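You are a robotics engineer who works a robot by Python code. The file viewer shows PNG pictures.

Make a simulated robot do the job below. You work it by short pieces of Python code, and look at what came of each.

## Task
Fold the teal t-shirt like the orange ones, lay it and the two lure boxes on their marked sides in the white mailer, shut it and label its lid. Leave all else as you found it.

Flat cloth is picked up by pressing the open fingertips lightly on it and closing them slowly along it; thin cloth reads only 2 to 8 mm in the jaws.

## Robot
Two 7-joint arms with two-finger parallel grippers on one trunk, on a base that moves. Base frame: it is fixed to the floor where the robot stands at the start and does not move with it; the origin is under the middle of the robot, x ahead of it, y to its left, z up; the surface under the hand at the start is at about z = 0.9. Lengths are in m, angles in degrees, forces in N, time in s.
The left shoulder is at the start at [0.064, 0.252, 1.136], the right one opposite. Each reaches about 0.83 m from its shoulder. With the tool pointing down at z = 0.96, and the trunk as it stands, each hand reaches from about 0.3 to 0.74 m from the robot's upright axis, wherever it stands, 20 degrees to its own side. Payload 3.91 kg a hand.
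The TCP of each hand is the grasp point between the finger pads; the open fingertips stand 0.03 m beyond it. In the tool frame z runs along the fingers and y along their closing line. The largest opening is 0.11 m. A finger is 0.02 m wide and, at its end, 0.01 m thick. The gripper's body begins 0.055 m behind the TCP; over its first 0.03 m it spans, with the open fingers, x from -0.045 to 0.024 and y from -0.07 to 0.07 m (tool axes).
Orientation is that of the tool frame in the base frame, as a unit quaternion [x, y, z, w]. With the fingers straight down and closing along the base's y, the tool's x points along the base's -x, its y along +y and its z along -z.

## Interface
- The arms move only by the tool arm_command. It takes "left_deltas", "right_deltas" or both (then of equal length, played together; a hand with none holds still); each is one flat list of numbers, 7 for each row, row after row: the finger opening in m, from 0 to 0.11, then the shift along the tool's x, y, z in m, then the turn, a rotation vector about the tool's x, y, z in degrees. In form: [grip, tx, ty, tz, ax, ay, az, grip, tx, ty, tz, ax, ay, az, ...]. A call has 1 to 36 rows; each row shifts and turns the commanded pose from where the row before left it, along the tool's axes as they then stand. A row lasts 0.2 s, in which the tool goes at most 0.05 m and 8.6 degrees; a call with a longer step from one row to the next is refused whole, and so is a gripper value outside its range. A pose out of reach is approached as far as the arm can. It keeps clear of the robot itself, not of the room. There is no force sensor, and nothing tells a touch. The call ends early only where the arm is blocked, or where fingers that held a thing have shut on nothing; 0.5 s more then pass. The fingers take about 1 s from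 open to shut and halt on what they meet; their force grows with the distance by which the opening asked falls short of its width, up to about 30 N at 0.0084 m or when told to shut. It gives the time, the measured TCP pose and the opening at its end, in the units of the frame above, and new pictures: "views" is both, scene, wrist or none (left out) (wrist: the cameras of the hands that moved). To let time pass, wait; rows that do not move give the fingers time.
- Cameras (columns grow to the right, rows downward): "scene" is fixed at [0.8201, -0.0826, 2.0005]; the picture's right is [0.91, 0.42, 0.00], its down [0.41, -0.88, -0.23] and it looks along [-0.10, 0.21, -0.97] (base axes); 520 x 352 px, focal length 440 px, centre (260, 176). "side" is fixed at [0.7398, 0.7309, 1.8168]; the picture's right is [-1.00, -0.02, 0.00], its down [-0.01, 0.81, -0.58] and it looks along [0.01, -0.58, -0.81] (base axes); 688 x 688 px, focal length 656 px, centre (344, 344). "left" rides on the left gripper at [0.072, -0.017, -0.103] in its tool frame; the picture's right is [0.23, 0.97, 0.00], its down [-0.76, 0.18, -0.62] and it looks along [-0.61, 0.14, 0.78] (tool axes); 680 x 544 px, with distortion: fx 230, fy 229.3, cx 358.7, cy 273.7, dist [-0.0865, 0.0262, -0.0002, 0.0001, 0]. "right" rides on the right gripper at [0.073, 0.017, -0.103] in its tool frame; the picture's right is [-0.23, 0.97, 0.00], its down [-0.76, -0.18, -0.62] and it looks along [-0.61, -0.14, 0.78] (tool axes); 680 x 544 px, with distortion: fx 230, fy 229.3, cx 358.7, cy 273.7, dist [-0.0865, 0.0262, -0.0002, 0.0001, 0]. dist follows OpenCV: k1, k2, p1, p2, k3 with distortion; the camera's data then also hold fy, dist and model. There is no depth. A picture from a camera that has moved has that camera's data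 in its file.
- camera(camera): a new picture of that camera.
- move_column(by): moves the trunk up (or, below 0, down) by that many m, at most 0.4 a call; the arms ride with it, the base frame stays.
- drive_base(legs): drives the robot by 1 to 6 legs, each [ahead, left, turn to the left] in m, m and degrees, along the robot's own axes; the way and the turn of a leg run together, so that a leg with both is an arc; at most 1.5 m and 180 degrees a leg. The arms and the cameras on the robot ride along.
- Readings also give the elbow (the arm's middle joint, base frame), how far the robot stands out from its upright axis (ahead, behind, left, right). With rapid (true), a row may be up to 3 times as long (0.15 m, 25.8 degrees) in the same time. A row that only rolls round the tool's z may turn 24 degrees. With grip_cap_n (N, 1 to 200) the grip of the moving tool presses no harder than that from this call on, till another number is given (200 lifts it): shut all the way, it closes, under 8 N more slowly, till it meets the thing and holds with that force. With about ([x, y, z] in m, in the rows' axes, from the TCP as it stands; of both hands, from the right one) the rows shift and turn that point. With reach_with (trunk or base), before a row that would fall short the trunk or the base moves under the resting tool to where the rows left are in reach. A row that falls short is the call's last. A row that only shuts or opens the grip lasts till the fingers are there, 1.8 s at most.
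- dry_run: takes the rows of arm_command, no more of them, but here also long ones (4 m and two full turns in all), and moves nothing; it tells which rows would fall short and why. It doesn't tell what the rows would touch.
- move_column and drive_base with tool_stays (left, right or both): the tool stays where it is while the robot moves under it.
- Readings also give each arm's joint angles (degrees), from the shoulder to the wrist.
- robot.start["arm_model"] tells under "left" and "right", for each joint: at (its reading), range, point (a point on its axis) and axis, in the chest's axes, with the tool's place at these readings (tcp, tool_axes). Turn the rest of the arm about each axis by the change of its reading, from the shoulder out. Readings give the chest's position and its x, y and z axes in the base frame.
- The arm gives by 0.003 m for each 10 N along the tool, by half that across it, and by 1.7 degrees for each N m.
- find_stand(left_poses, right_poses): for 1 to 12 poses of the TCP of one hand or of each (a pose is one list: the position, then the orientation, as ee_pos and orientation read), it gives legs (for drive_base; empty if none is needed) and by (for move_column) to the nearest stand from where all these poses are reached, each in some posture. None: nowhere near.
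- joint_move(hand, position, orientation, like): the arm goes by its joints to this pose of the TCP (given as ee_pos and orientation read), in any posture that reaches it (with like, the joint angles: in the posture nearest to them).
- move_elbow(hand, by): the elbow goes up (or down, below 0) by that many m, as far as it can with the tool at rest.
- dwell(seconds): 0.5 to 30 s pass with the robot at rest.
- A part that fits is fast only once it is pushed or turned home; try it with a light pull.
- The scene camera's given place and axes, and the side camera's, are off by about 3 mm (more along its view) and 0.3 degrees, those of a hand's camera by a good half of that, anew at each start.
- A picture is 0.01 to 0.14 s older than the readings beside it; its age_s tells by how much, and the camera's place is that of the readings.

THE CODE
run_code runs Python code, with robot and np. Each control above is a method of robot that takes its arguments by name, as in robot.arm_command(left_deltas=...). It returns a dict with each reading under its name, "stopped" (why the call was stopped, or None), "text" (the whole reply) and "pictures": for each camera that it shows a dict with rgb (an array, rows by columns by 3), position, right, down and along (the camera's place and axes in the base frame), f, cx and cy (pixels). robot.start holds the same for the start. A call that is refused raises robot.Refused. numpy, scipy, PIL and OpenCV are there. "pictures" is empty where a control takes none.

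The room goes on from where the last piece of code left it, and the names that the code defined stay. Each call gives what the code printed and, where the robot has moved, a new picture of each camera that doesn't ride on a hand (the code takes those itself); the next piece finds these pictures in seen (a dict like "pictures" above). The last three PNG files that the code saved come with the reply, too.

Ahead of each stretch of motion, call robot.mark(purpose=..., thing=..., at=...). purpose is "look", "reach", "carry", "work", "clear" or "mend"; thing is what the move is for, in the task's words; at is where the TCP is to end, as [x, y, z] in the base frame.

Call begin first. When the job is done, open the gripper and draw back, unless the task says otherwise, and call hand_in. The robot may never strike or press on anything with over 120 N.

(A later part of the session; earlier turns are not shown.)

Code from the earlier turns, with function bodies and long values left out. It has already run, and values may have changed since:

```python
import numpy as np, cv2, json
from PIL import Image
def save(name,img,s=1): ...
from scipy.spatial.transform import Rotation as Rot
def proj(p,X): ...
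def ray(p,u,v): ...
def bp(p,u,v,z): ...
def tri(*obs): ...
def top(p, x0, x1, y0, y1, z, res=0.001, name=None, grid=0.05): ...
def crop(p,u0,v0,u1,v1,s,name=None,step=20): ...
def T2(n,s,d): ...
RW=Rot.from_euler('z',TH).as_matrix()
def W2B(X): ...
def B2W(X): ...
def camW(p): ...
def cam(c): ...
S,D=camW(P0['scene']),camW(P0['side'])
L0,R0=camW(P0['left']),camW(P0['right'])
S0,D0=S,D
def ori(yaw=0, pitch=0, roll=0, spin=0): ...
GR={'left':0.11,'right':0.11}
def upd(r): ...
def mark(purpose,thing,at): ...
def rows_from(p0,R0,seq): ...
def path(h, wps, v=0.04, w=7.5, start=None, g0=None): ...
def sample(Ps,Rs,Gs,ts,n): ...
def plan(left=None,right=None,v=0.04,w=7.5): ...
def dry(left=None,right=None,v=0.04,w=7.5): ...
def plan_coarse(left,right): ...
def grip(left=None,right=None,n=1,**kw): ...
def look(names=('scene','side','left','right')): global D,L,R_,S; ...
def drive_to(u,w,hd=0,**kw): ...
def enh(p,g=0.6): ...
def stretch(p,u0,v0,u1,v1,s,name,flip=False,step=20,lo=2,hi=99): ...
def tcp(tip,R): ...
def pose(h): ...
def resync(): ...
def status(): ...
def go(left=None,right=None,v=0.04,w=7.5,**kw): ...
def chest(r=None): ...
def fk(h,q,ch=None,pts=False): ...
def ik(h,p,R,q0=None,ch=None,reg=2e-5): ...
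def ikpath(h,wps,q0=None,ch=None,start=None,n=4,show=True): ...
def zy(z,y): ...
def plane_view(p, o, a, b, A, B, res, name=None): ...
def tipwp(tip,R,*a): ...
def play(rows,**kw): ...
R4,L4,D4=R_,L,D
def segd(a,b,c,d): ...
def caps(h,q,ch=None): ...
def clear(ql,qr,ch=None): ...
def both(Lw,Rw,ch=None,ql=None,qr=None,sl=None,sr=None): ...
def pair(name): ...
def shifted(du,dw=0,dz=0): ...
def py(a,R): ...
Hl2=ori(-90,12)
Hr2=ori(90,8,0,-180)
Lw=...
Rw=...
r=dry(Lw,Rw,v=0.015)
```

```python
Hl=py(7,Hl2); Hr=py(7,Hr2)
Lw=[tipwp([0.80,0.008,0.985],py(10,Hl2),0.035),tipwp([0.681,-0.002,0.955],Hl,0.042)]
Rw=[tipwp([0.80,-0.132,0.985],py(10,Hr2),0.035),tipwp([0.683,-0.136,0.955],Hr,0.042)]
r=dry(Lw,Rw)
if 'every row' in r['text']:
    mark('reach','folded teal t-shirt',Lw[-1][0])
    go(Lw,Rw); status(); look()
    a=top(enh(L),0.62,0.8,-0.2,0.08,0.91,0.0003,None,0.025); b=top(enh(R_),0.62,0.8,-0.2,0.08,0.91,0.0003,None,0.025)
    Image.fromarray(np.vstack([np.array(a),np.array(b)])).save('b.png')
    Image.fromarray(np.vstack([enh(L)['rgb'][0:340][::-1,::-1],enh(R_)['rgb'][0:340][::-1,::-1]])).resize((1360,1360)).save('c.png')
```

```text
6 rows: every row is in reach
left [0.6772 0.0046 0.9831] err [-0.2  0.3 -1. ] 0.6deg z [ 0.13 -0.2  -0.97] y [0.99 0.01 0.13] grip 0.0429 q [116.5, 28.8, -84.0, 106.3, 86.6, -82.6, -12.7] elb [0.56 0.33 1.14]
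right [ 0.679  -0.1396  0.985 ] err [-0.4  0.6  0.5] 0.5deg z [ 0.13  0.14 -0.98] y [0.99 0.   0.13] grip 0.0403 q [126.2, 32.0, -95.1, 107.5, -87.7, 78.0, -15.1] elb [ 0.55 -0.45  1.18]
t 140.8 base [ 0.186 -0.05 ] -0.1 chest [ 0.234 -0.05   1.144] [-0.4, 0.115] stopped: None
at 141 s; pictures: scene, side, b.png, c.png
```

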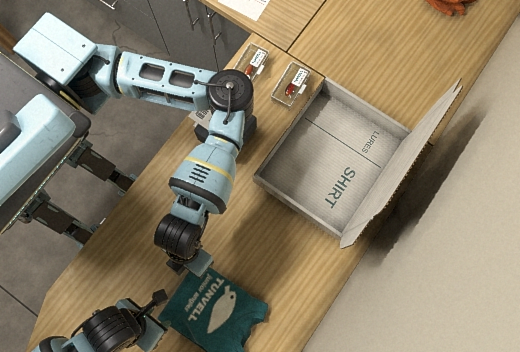

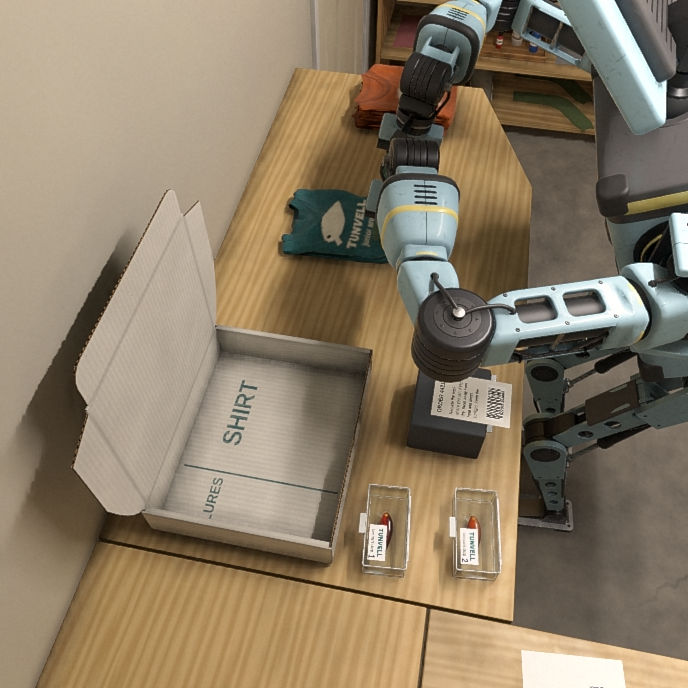

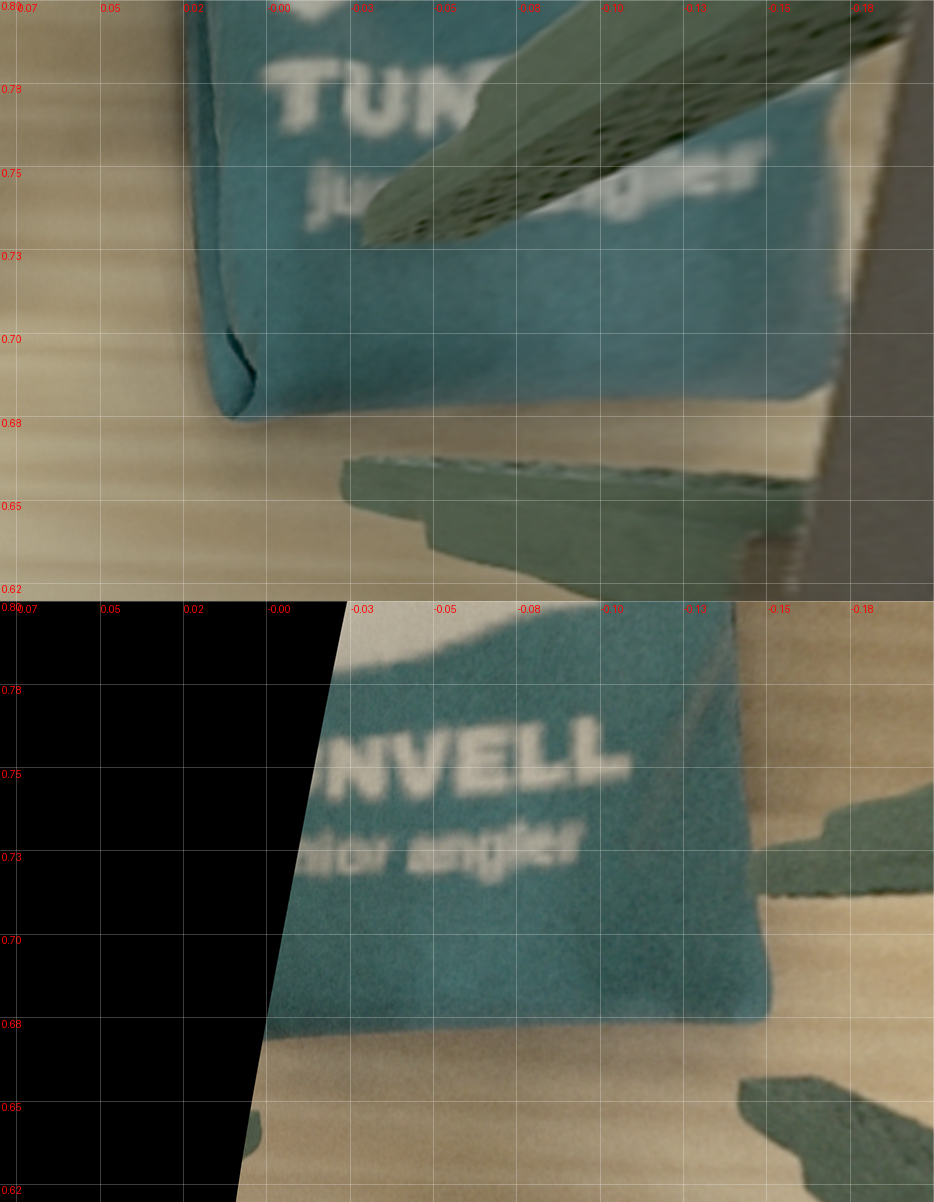

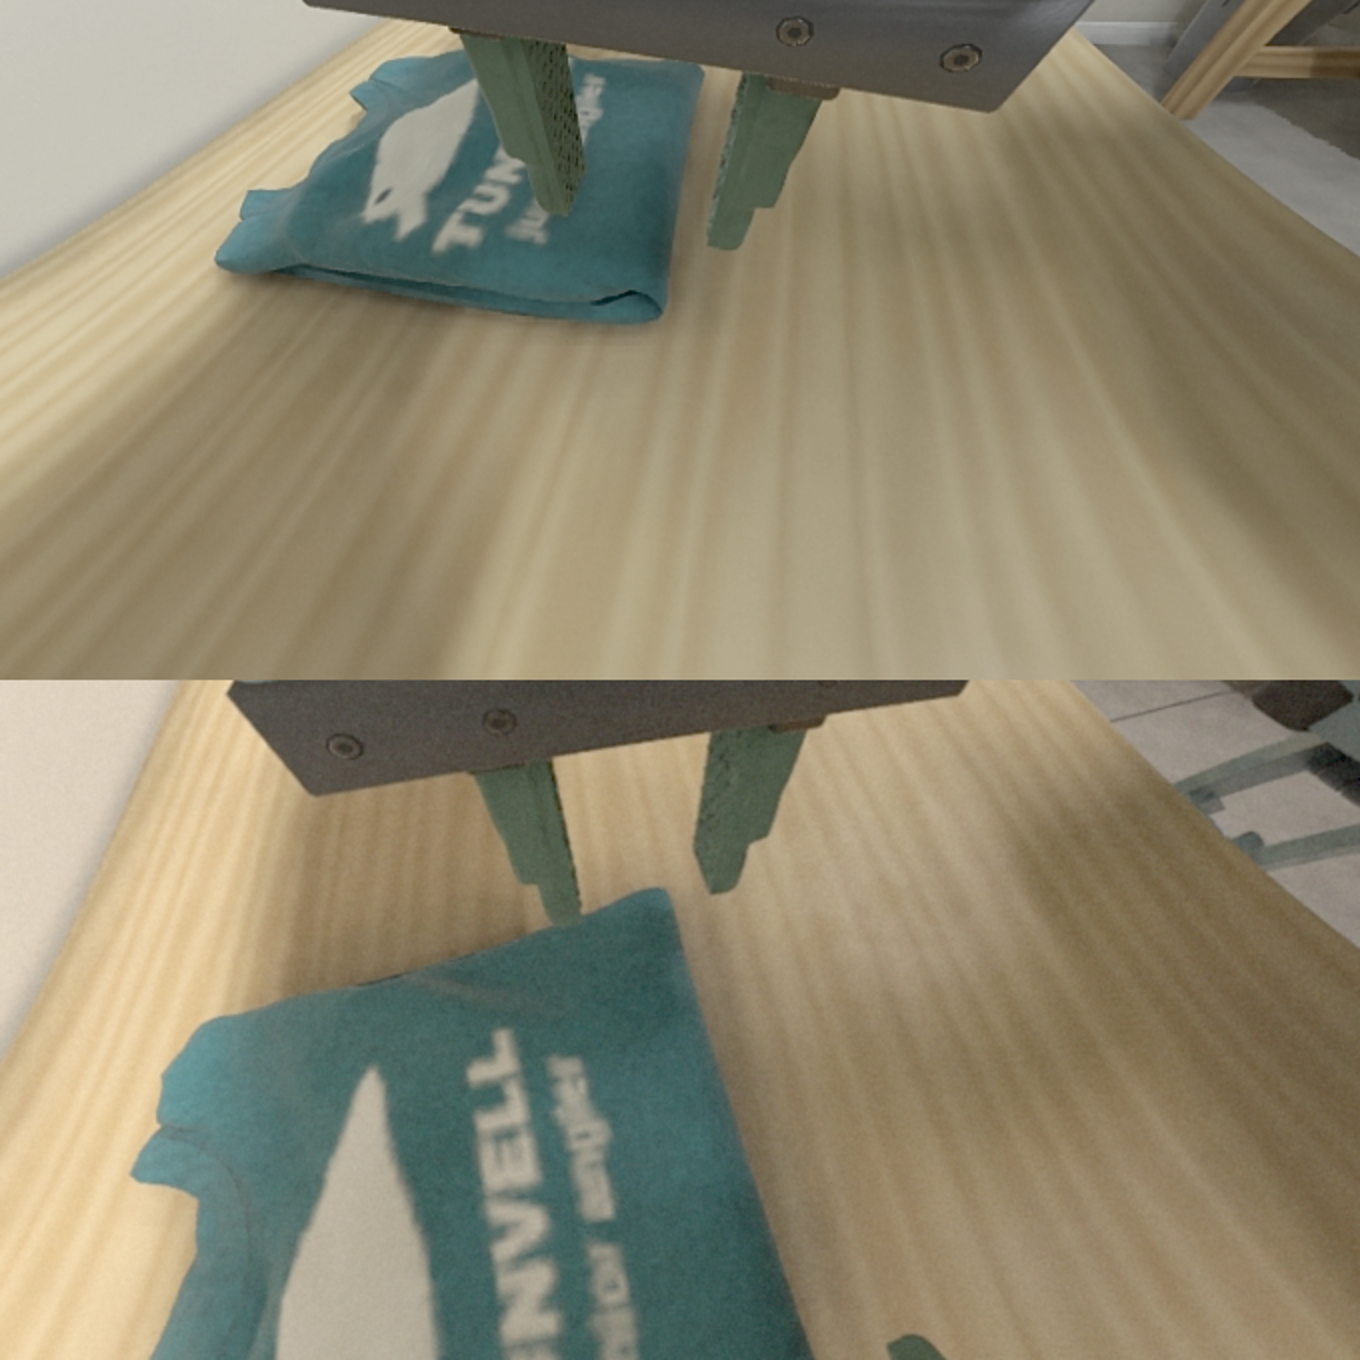

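```python
Lg=[tipwp([0.683,-0.003,0.909],Hl,0.042,0.018)]
Rg=[tipwp([0.683,-0.133,0.9075],Hr,0.042,0.018)]
r=dry(Lg,Rg)
if 'every row' in r['text']:
    mark('reach','folded teal t-shirt',Lg[-1][0])
    go(Lg,Rg); status(); pair('a.png')
    grip(left=0,right=0,n=2); status(); pair('b.png')
```

```text
3 rows: every row is in reach
left [0.6796 0.0036 0.938 ] err [ 0.2  0.3 -0.1] 0.5deg z [ 0.12 -0.2  -0.97] y [ 0.99 -0.    0.13] grip 0.0429 q [112.1, 28.7, -86.7, 105.6, 81.9, -79.1, -13.7] elb [0.56 0.33 1.11]
right [ 0.6786 -0.1369  0.9377] err [-0.8  0.2  0.7] 0.4deg z [ 0.13  0.14 -0.98] y [0.99 0.   0.13] grip 0.0403 q [122.3, 31.3, -98.8, 107.4, -92.6, 73.5, -14.1] elb [ 0.55 -0.45  1.16]
t 141.9 base [ 0.186 -0.05 ] -0.1 chest [ 0.233 -0.05   1.145] [-0.4, 0.115] stopped: None
left [0.6799 0.0033 0.9392] err [0.4 0.1 1.1] 0.5deg z [ 0.12 -0.2  -0.97] y [ 0.99 -0.    0.13] grip 0.007 q [112.2, 28.6, -86.5, 105.6, 82.0, -79.2, -13.7] elb [0.56 0.33 1.11]
right [ 0.6789 -0.1368  0.9384] err [-0.5  0.4  1.4] 0.4deg z [ 0.12  0.13 -0.98] y [0.99 0.   0.12] grip 0.0043 q [122.4, 31.1, -98.7, 107.0, -92.1, 74.0, -14.3] elb [ 0.55 -0.45  1.16]
t 152.1 base [ 0.186 -0.05 ] -0.1 chest [ 0.233 -0.05   1.145] [-0.4, 0.115] stopped: None
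at 152 s; pictures: scene, side, a.png, b.png
```

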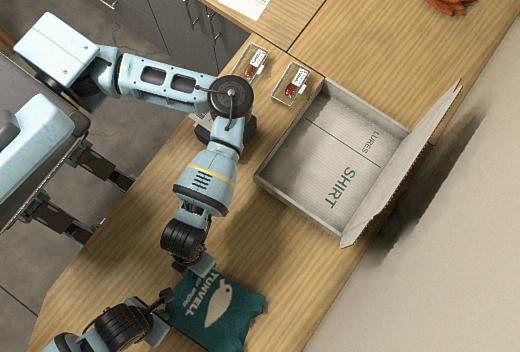

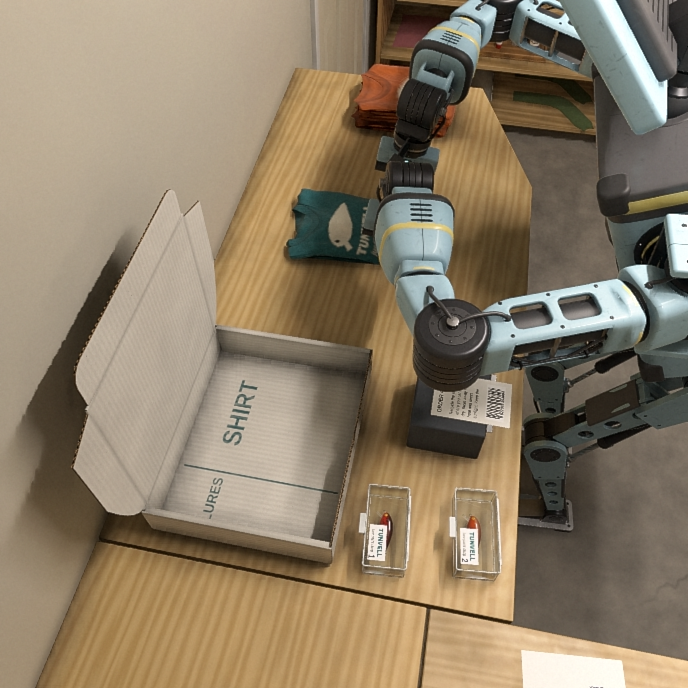

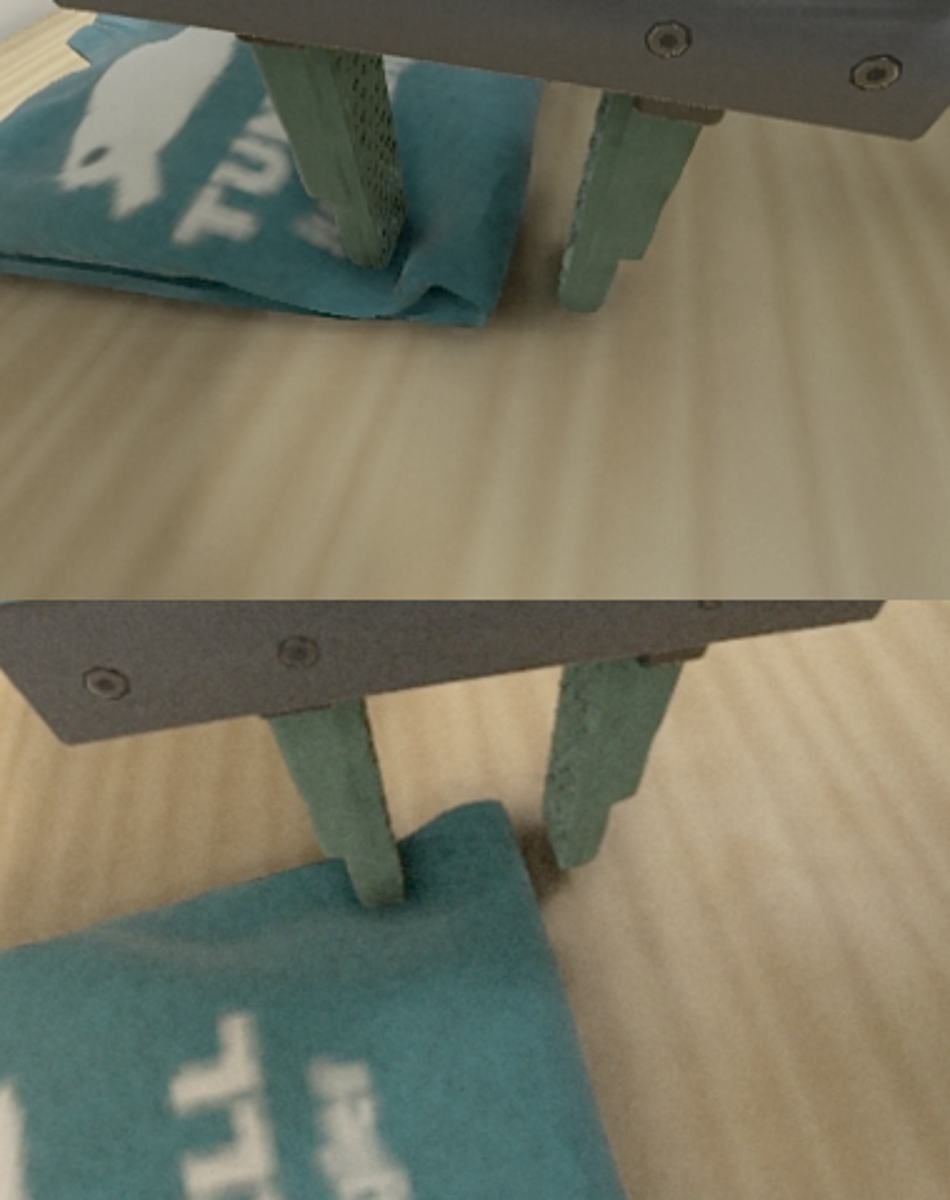

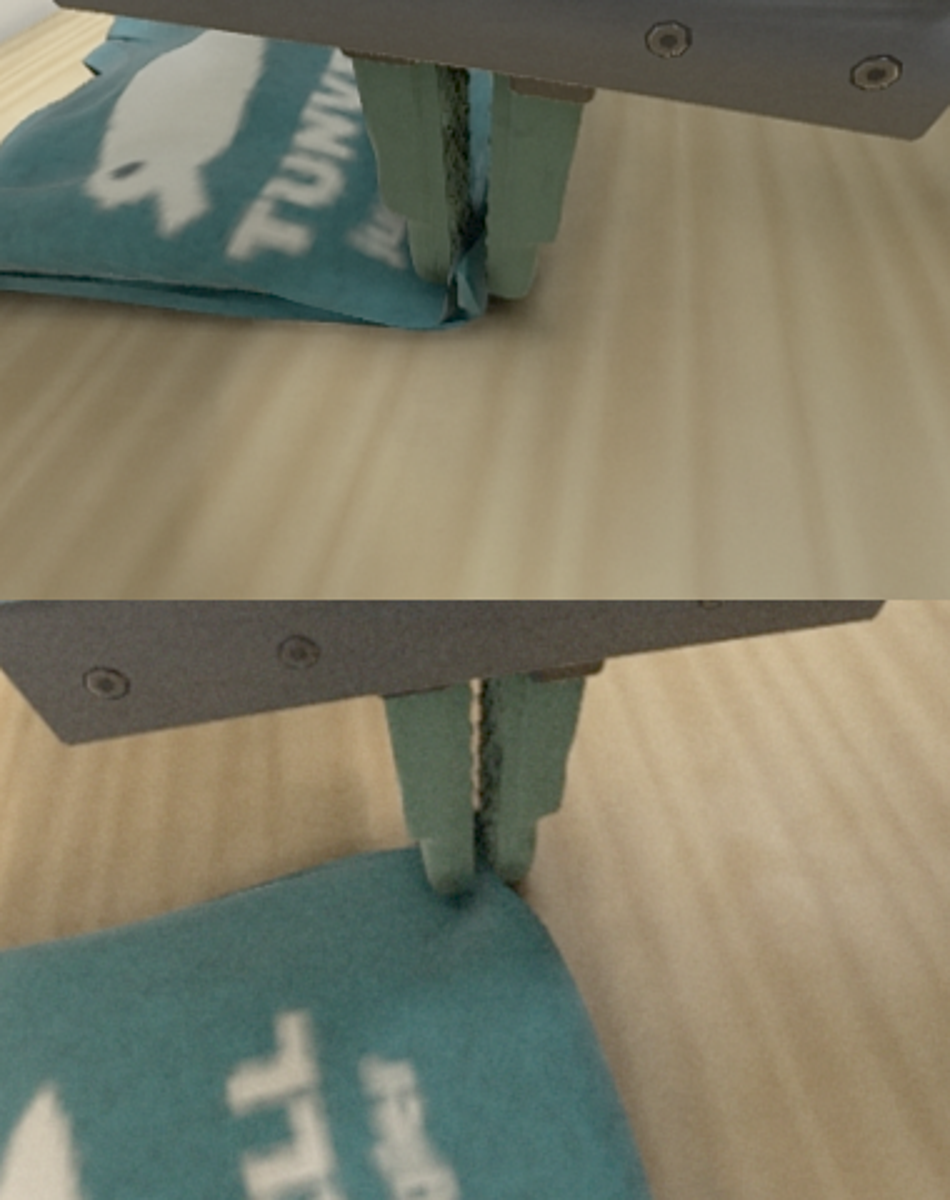

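```python
Lw=[tipwp([0.72,0.002,1.0],py(15,Hl2)),tipwp([0.765,0.031,1.20],py(30,Hl2))]
Rw=[tipwp([0.72,-0.128,0.9985],py(15,Hr2)),tipwp([0.765,-0.099,1.1985],py(30,Hr2))]
r=dry(Lw,Rw,v=0.025)
if 'every row' in r['text']:
    mark('carry','folded teal t-shirt',[0.71,0.368,0.945])
    go(Lw,Rw,v=0.025); status(); look()
    Image.fromarray(np.vstack([enh(L)['rgb'][0:340][::-1,::-1],enh(R_)['rgb'][0:340][::-1,::-1]])).resize((1360,1360)).save('c.png')
    crop(enh(D),240,60,440,260,5,'a.png')
```

```text
12 rows: every row is in reach
left [0.7501 0.0351 1.2256] err [-0.2 -2.2  0.2] 0.6deg z [ 0.49 -0.2  -0.85] y [ 0.87 -0.01  0.5 ] grip 0.0064 q [137.6, 26.7, -74.3, 90.3, 87.1, -91.4, -28.1] elb [0.54 0.32 1.25]
right [ 0.7492 -0.1013  1.2254] err [-1.   1.8  1.2] 0.5deg z [ 0.5   0.13 -0.86] y [0.86 0.   0.5 ] grip 0.0038 q [146.7, 20.9, -86.8, 86.5, -87.3, 85.8, -24.8] elb [ 0.53 -0.39  1.3 ]
t 155.0 base [ 0.186 -0.05 ] -0.1 chest [ 0.233 -0.05   1.145] [-0.4, 0.115] stopped: None
at 156 s; pictures: scene, side, c.png, a.png
```

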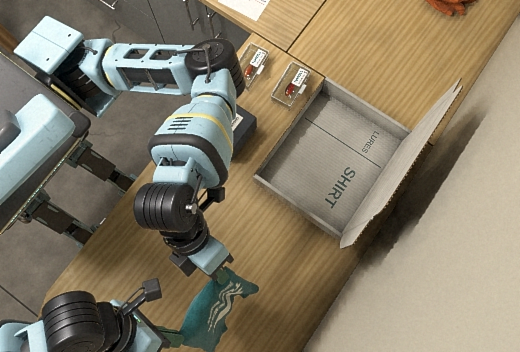

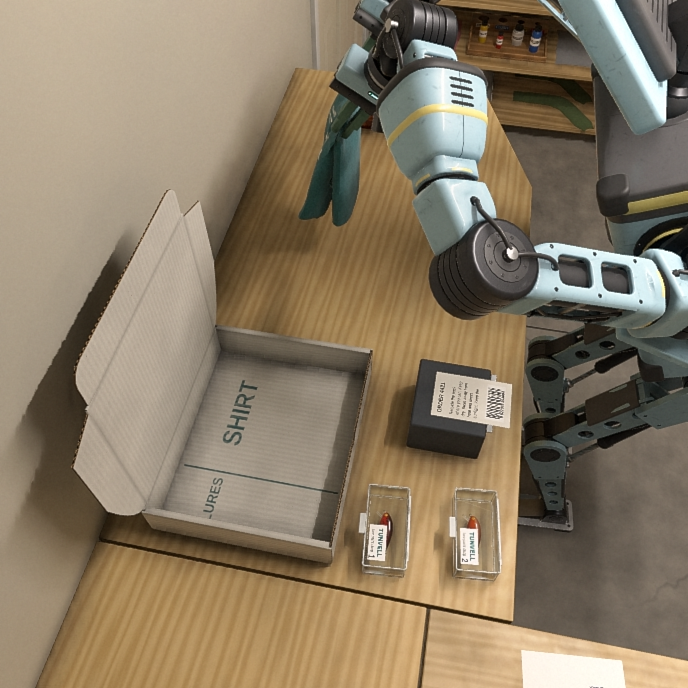

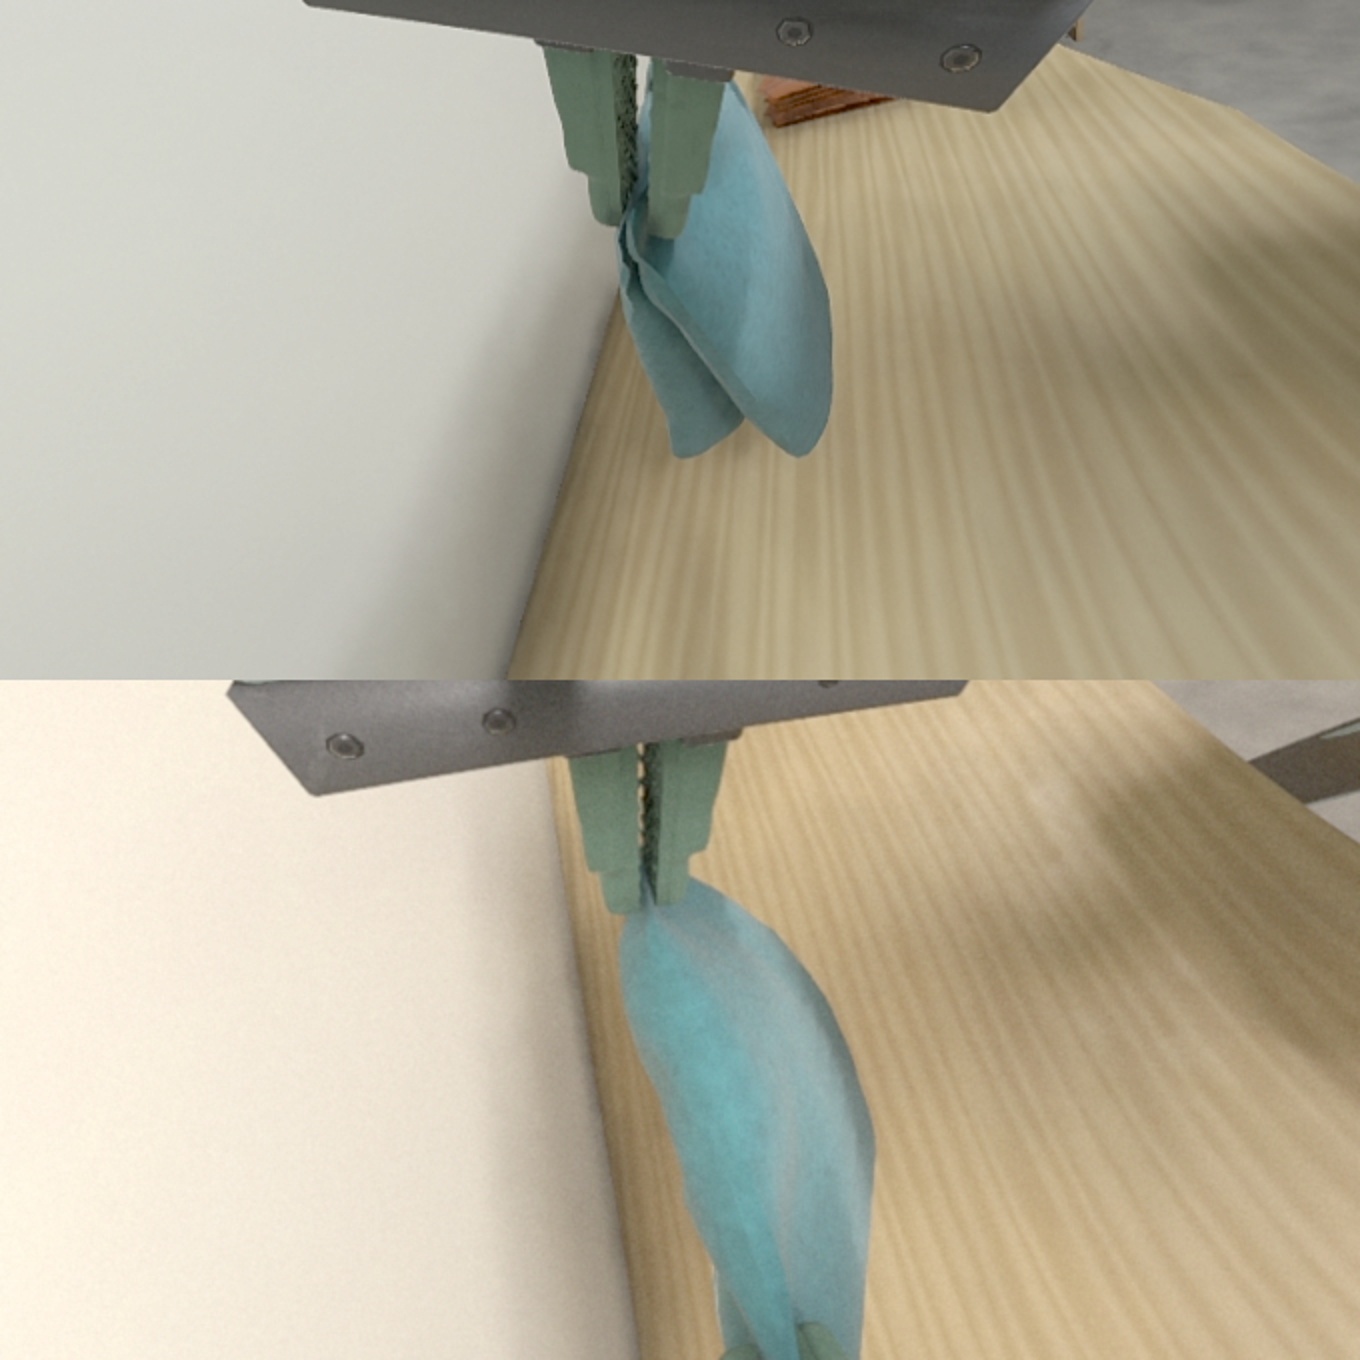

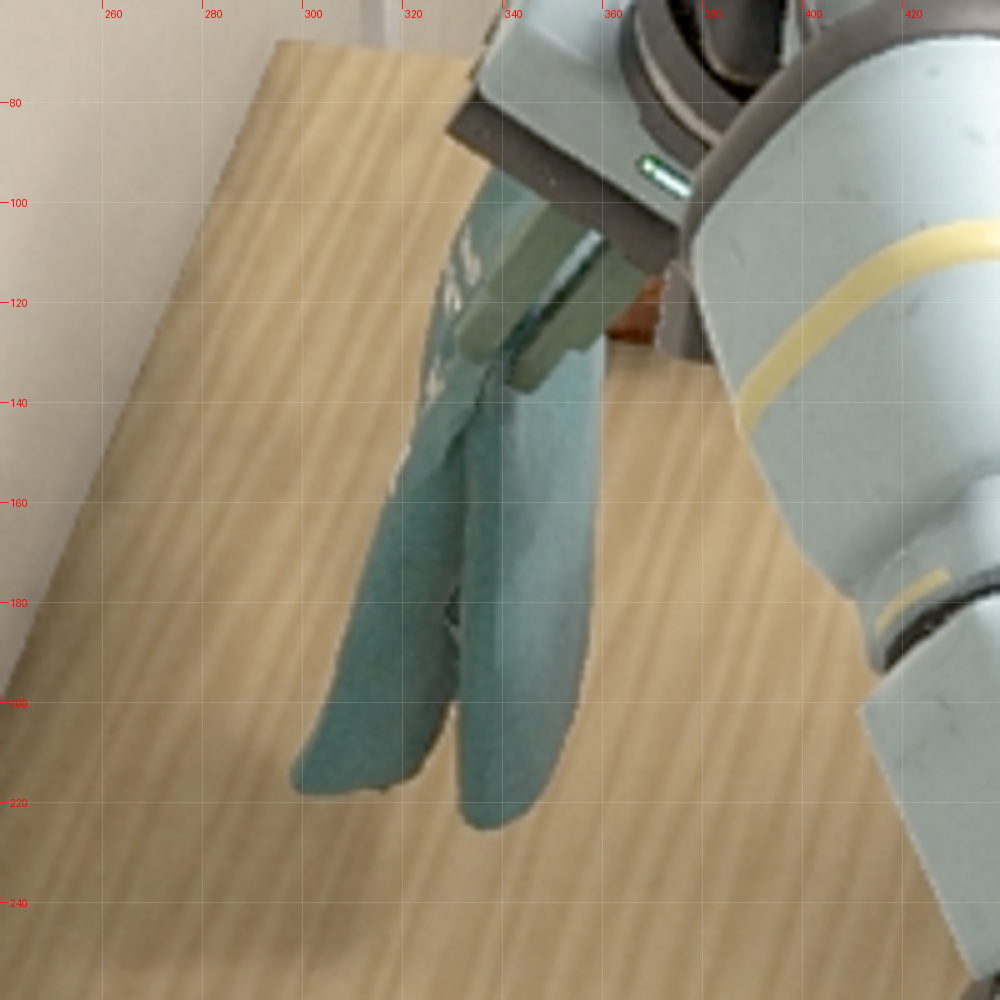

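```python
r=drive_to(0.225,0.35); resync(); status(); look()
Image.fromarray(np.vstack([enh(L)['rgb'][0:340][::-1,::-1],enh(R_)['rgb'][0:340][::-1,::-1]])).resize((1360,1360)).save('c.png')
print(r['text'][-300:])
```

```text
left [0.788  0.4303 1.2251] err [0. 0. 0.] 0.0deg z [ 0.49 -0.2  -0.85] y [ 0.87 -0.    0.5 ] grip 0.0064 q [137.5, 26.9, -74.3, 90.6, 87.1, -91.3, -27.9] elb [0.58 0.72 1.25]
right [0.7879 0.2931 1.225 ] err [0. 0. 0.] 0.0deg z [ 0.5   0.14 -0.86] y [0.86 0.01 0.5 ] grip 0.0038 q [146.6, 21.0, -86.8, 86.7, -87.4, 85.8, -24.7] elb [ 0.57 -0.    1.3 ]
t 160.4 base [0.226 0.346] 0.1 chest [0.272 0.342 1.145] [-0.399, 0.115] stopped: None
]
right_elbow: [0.5601, -0.0999, 1.297]
trunk travel left (down, up): [-0.399, 0.115]
robot x, y, heading: [0.2823, 0.3012, -9.9]
stands out: [0.59, 0.29, 0.45, 0.41]
chest position: [0.3271, 0.2895, 1.1448]
chest axes: [[0.8788, -0.1531, -0.452], [0.1715, 0.9852, -0.0003], [0.4454, -0.0772, 0.892]]
at 161 s; pictures: scene, side, c.png
```

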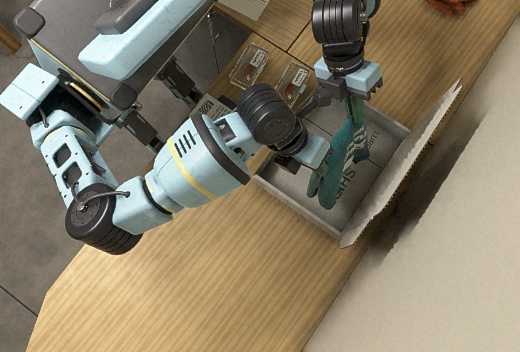

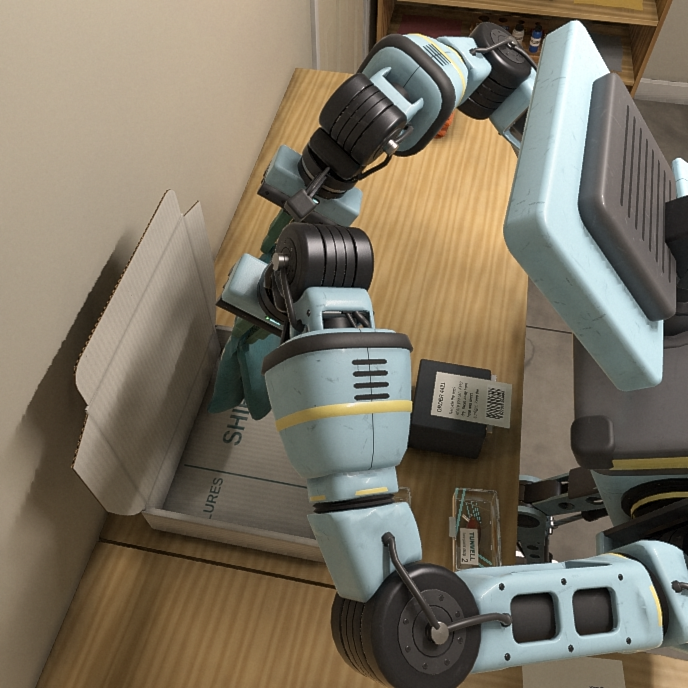

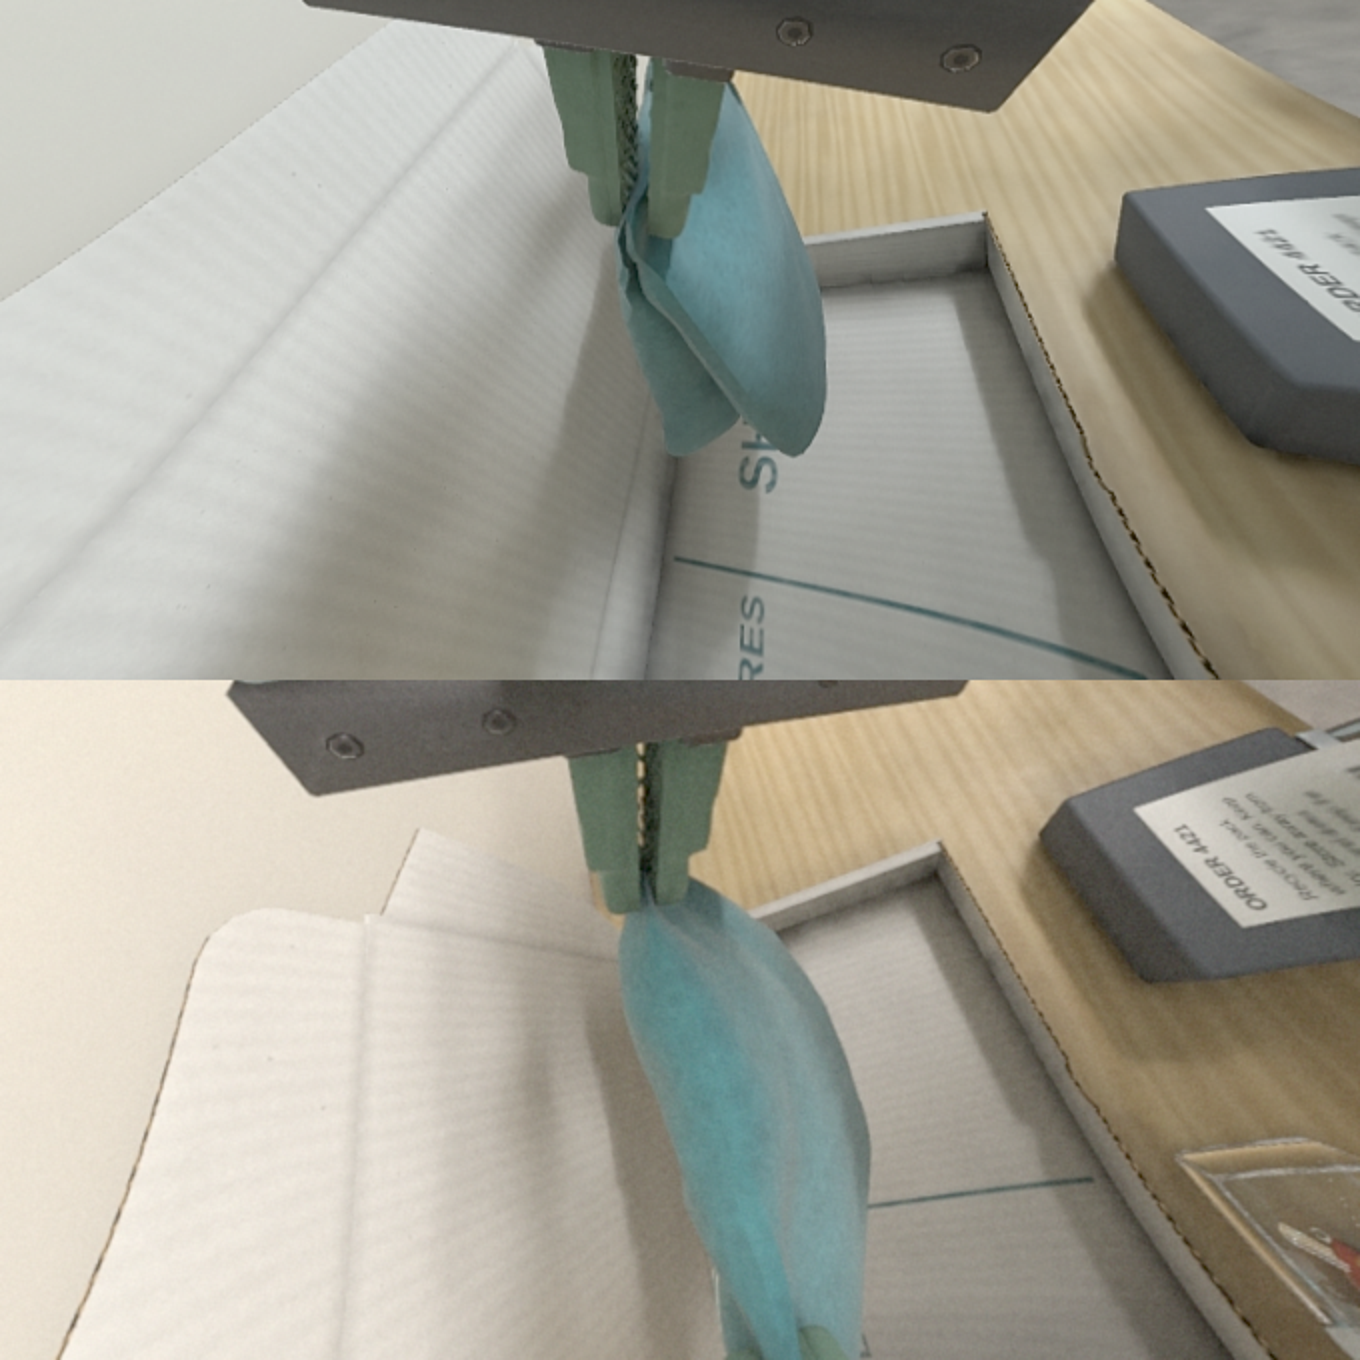

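```python
L9,R9,S9,D9=L,R_,S,D
print('FR',tri((L9,186.5,232.5),(R9,209,257.5)))
print('FR floor',bp(L9,186.5,204,0.903),bp(R9,210,243,0.903))
print('div far',bp(L9,341.5,59.5,0.903),'div near',bp(R9,133,89.5,0.903),bp(R9,245,76,0.903))
print('back floor',bp(L9,341,105,0.903),bp(L9,350,30,0.903))
print('front top',bp(L9,72,0,0.962),bp(R9,52,0,0.962))
print('top half corner',tri((L9,679-672/2,339-455/2),(D9,210,411)))
print('hem corner',tri((L9,679-797/2,339-455/2),(D9,252,418)))
print('lid corner',tri((R9,679-370/2,339-(915-680)/2),(D9,182,214)))
crop(enh(S9),290,100,400,225,8,'a.png',10); crop(enh(D9),190,300,300,440,7,'b.png',10)
```

```text
FR (array([0.6705, 0.2616, 0.9744]), [2.0, 2.1])
FR floor [0.67064692 0.26117736 0.903     ] [0.67120367 0.26569775 0.903     ]
div far [0.91449346 0.47673781 0.903     ] div near [0.68176846 0.47315481 0.903     ] [0.81833782 0.47259241 0.903     ]
back floor [0.92435044 0.42001505 0.903     ] [0.92116224 0.5084099  0.903     ]
front top [0.66641831 0.47624747 0.962     ] [0.67662426 0.51016093 0.962     ]
top half corner (array([0.8632, 0.4478, 1.0367]), [2.1, 1.5])
hem corner (array([0.8026, 0.4416, 1.0276]), [5.6, 4.0])
lid corner (array([0.9306, 0.2635, 1.2125]), [4.3, 2.9])
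at 161 s; pictures: a.png, b.png
```

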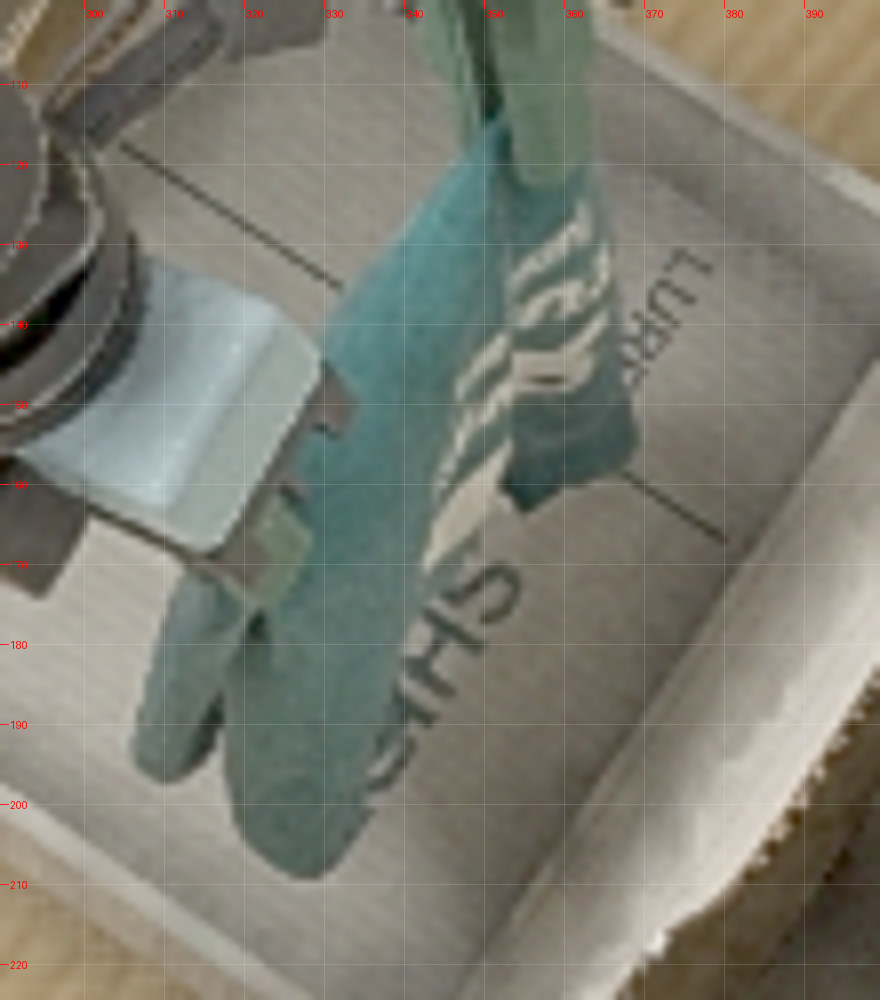

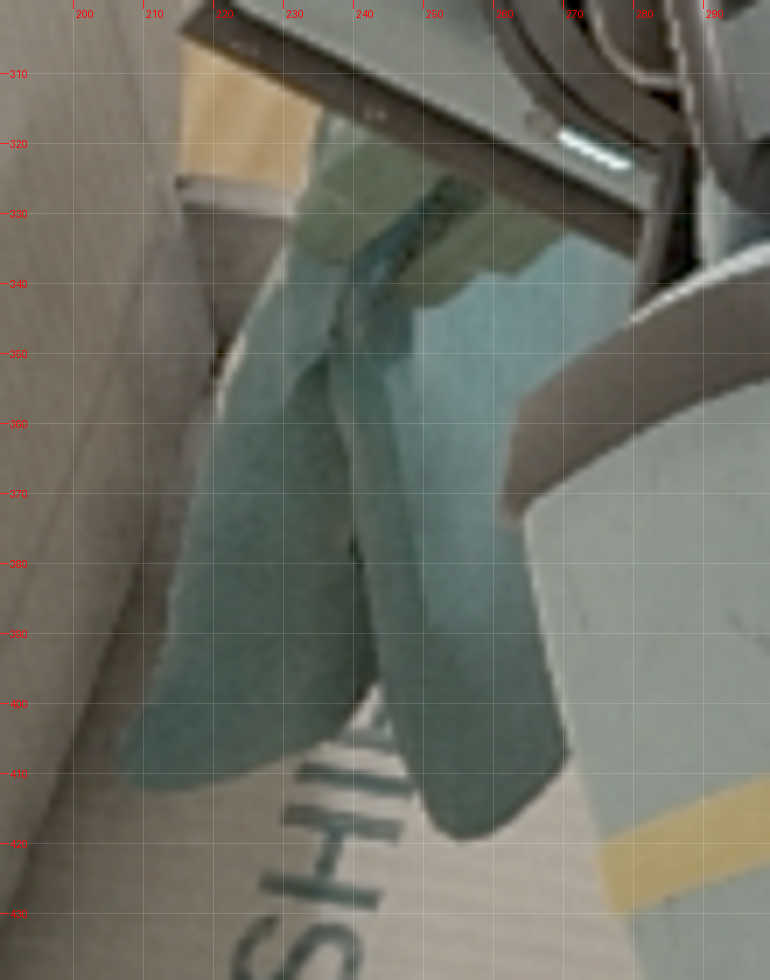

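```python
wl,wr=0.430,0.300
Lw=[tipwp([0.86,wl,1.15],py(33,Hl2)),tipwp([0.878,wl,1.092],py(35,Hl2)),tipwp([0.84,wl,1.068],py(33,Hl2)),tipwp([0.78,wl,1.02],py(27,Hl2)),tipwp([0.735,wl,0.968],py(15,Hl2)),tipwp([0.709,wl,0.925],py(2,Hl2))]
Rw=[tipwp([0.86,wr,1.149],py(33,Hr2)),tipwp([0.878,wr,1.091],py(35,Hr2)),tipwp([0.84,wr,1.067],py(33,Hr2)),tipwp([0.78,wr,1.019],py(27,Hr2)),tipwp([0.735,wr,0.967],py(15,Hr2)),tipwp([0.709,wr,0.924],py(2,Hr2))]
r=dry(Lw,Rw,v=0.022)
if 'every row' in r['text']:
    go(Lw,Rw,v=0.022); status(); look()
    Image.fromarray(np.vstack([enh(L)['rgb'][0:340][::-1,::-1],enh(R_)['rgb'][0:340][::-1,::-1]])).resize((1360,1360)).save('c.png')
    top(enh(S),0.6,1.0,0.2,0.62,0.925,0.0005,'a.png',0.025)
```

```text
17 rows: every row is in reach
left [0.7076 0.4361 0.9544] err [-0.4 -0.1  0.1] 0.2deg z [ 0.03 -0.21 -0.98] y [ 1.   -0.    0.03] grip 0.0062 q [113.0, 34.5, -84.6, 107.0, 89.9, -82.2, -18.2] elb [0.58 0.76 1.12]
right [0.7075 0.2957 0.9532] err [-0.5 -0.1 -0.5] 0.3deg z [ 0.03  0.14 -0.99] y [ 1.   -0.    0.03] grip 0.0037 q [122.9, 24.9, -96.6, 102.2, -85.4, 76.6, -13.2] elb [ 0.6  -0.02  1.17]
t 165.4 base [0.226 0.346] 0.1 chest [0.272 0.342 1.145] [-0.399, 0.115] stopped: None
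at 166 s; pictures: scene, side, c.png, a.png
```

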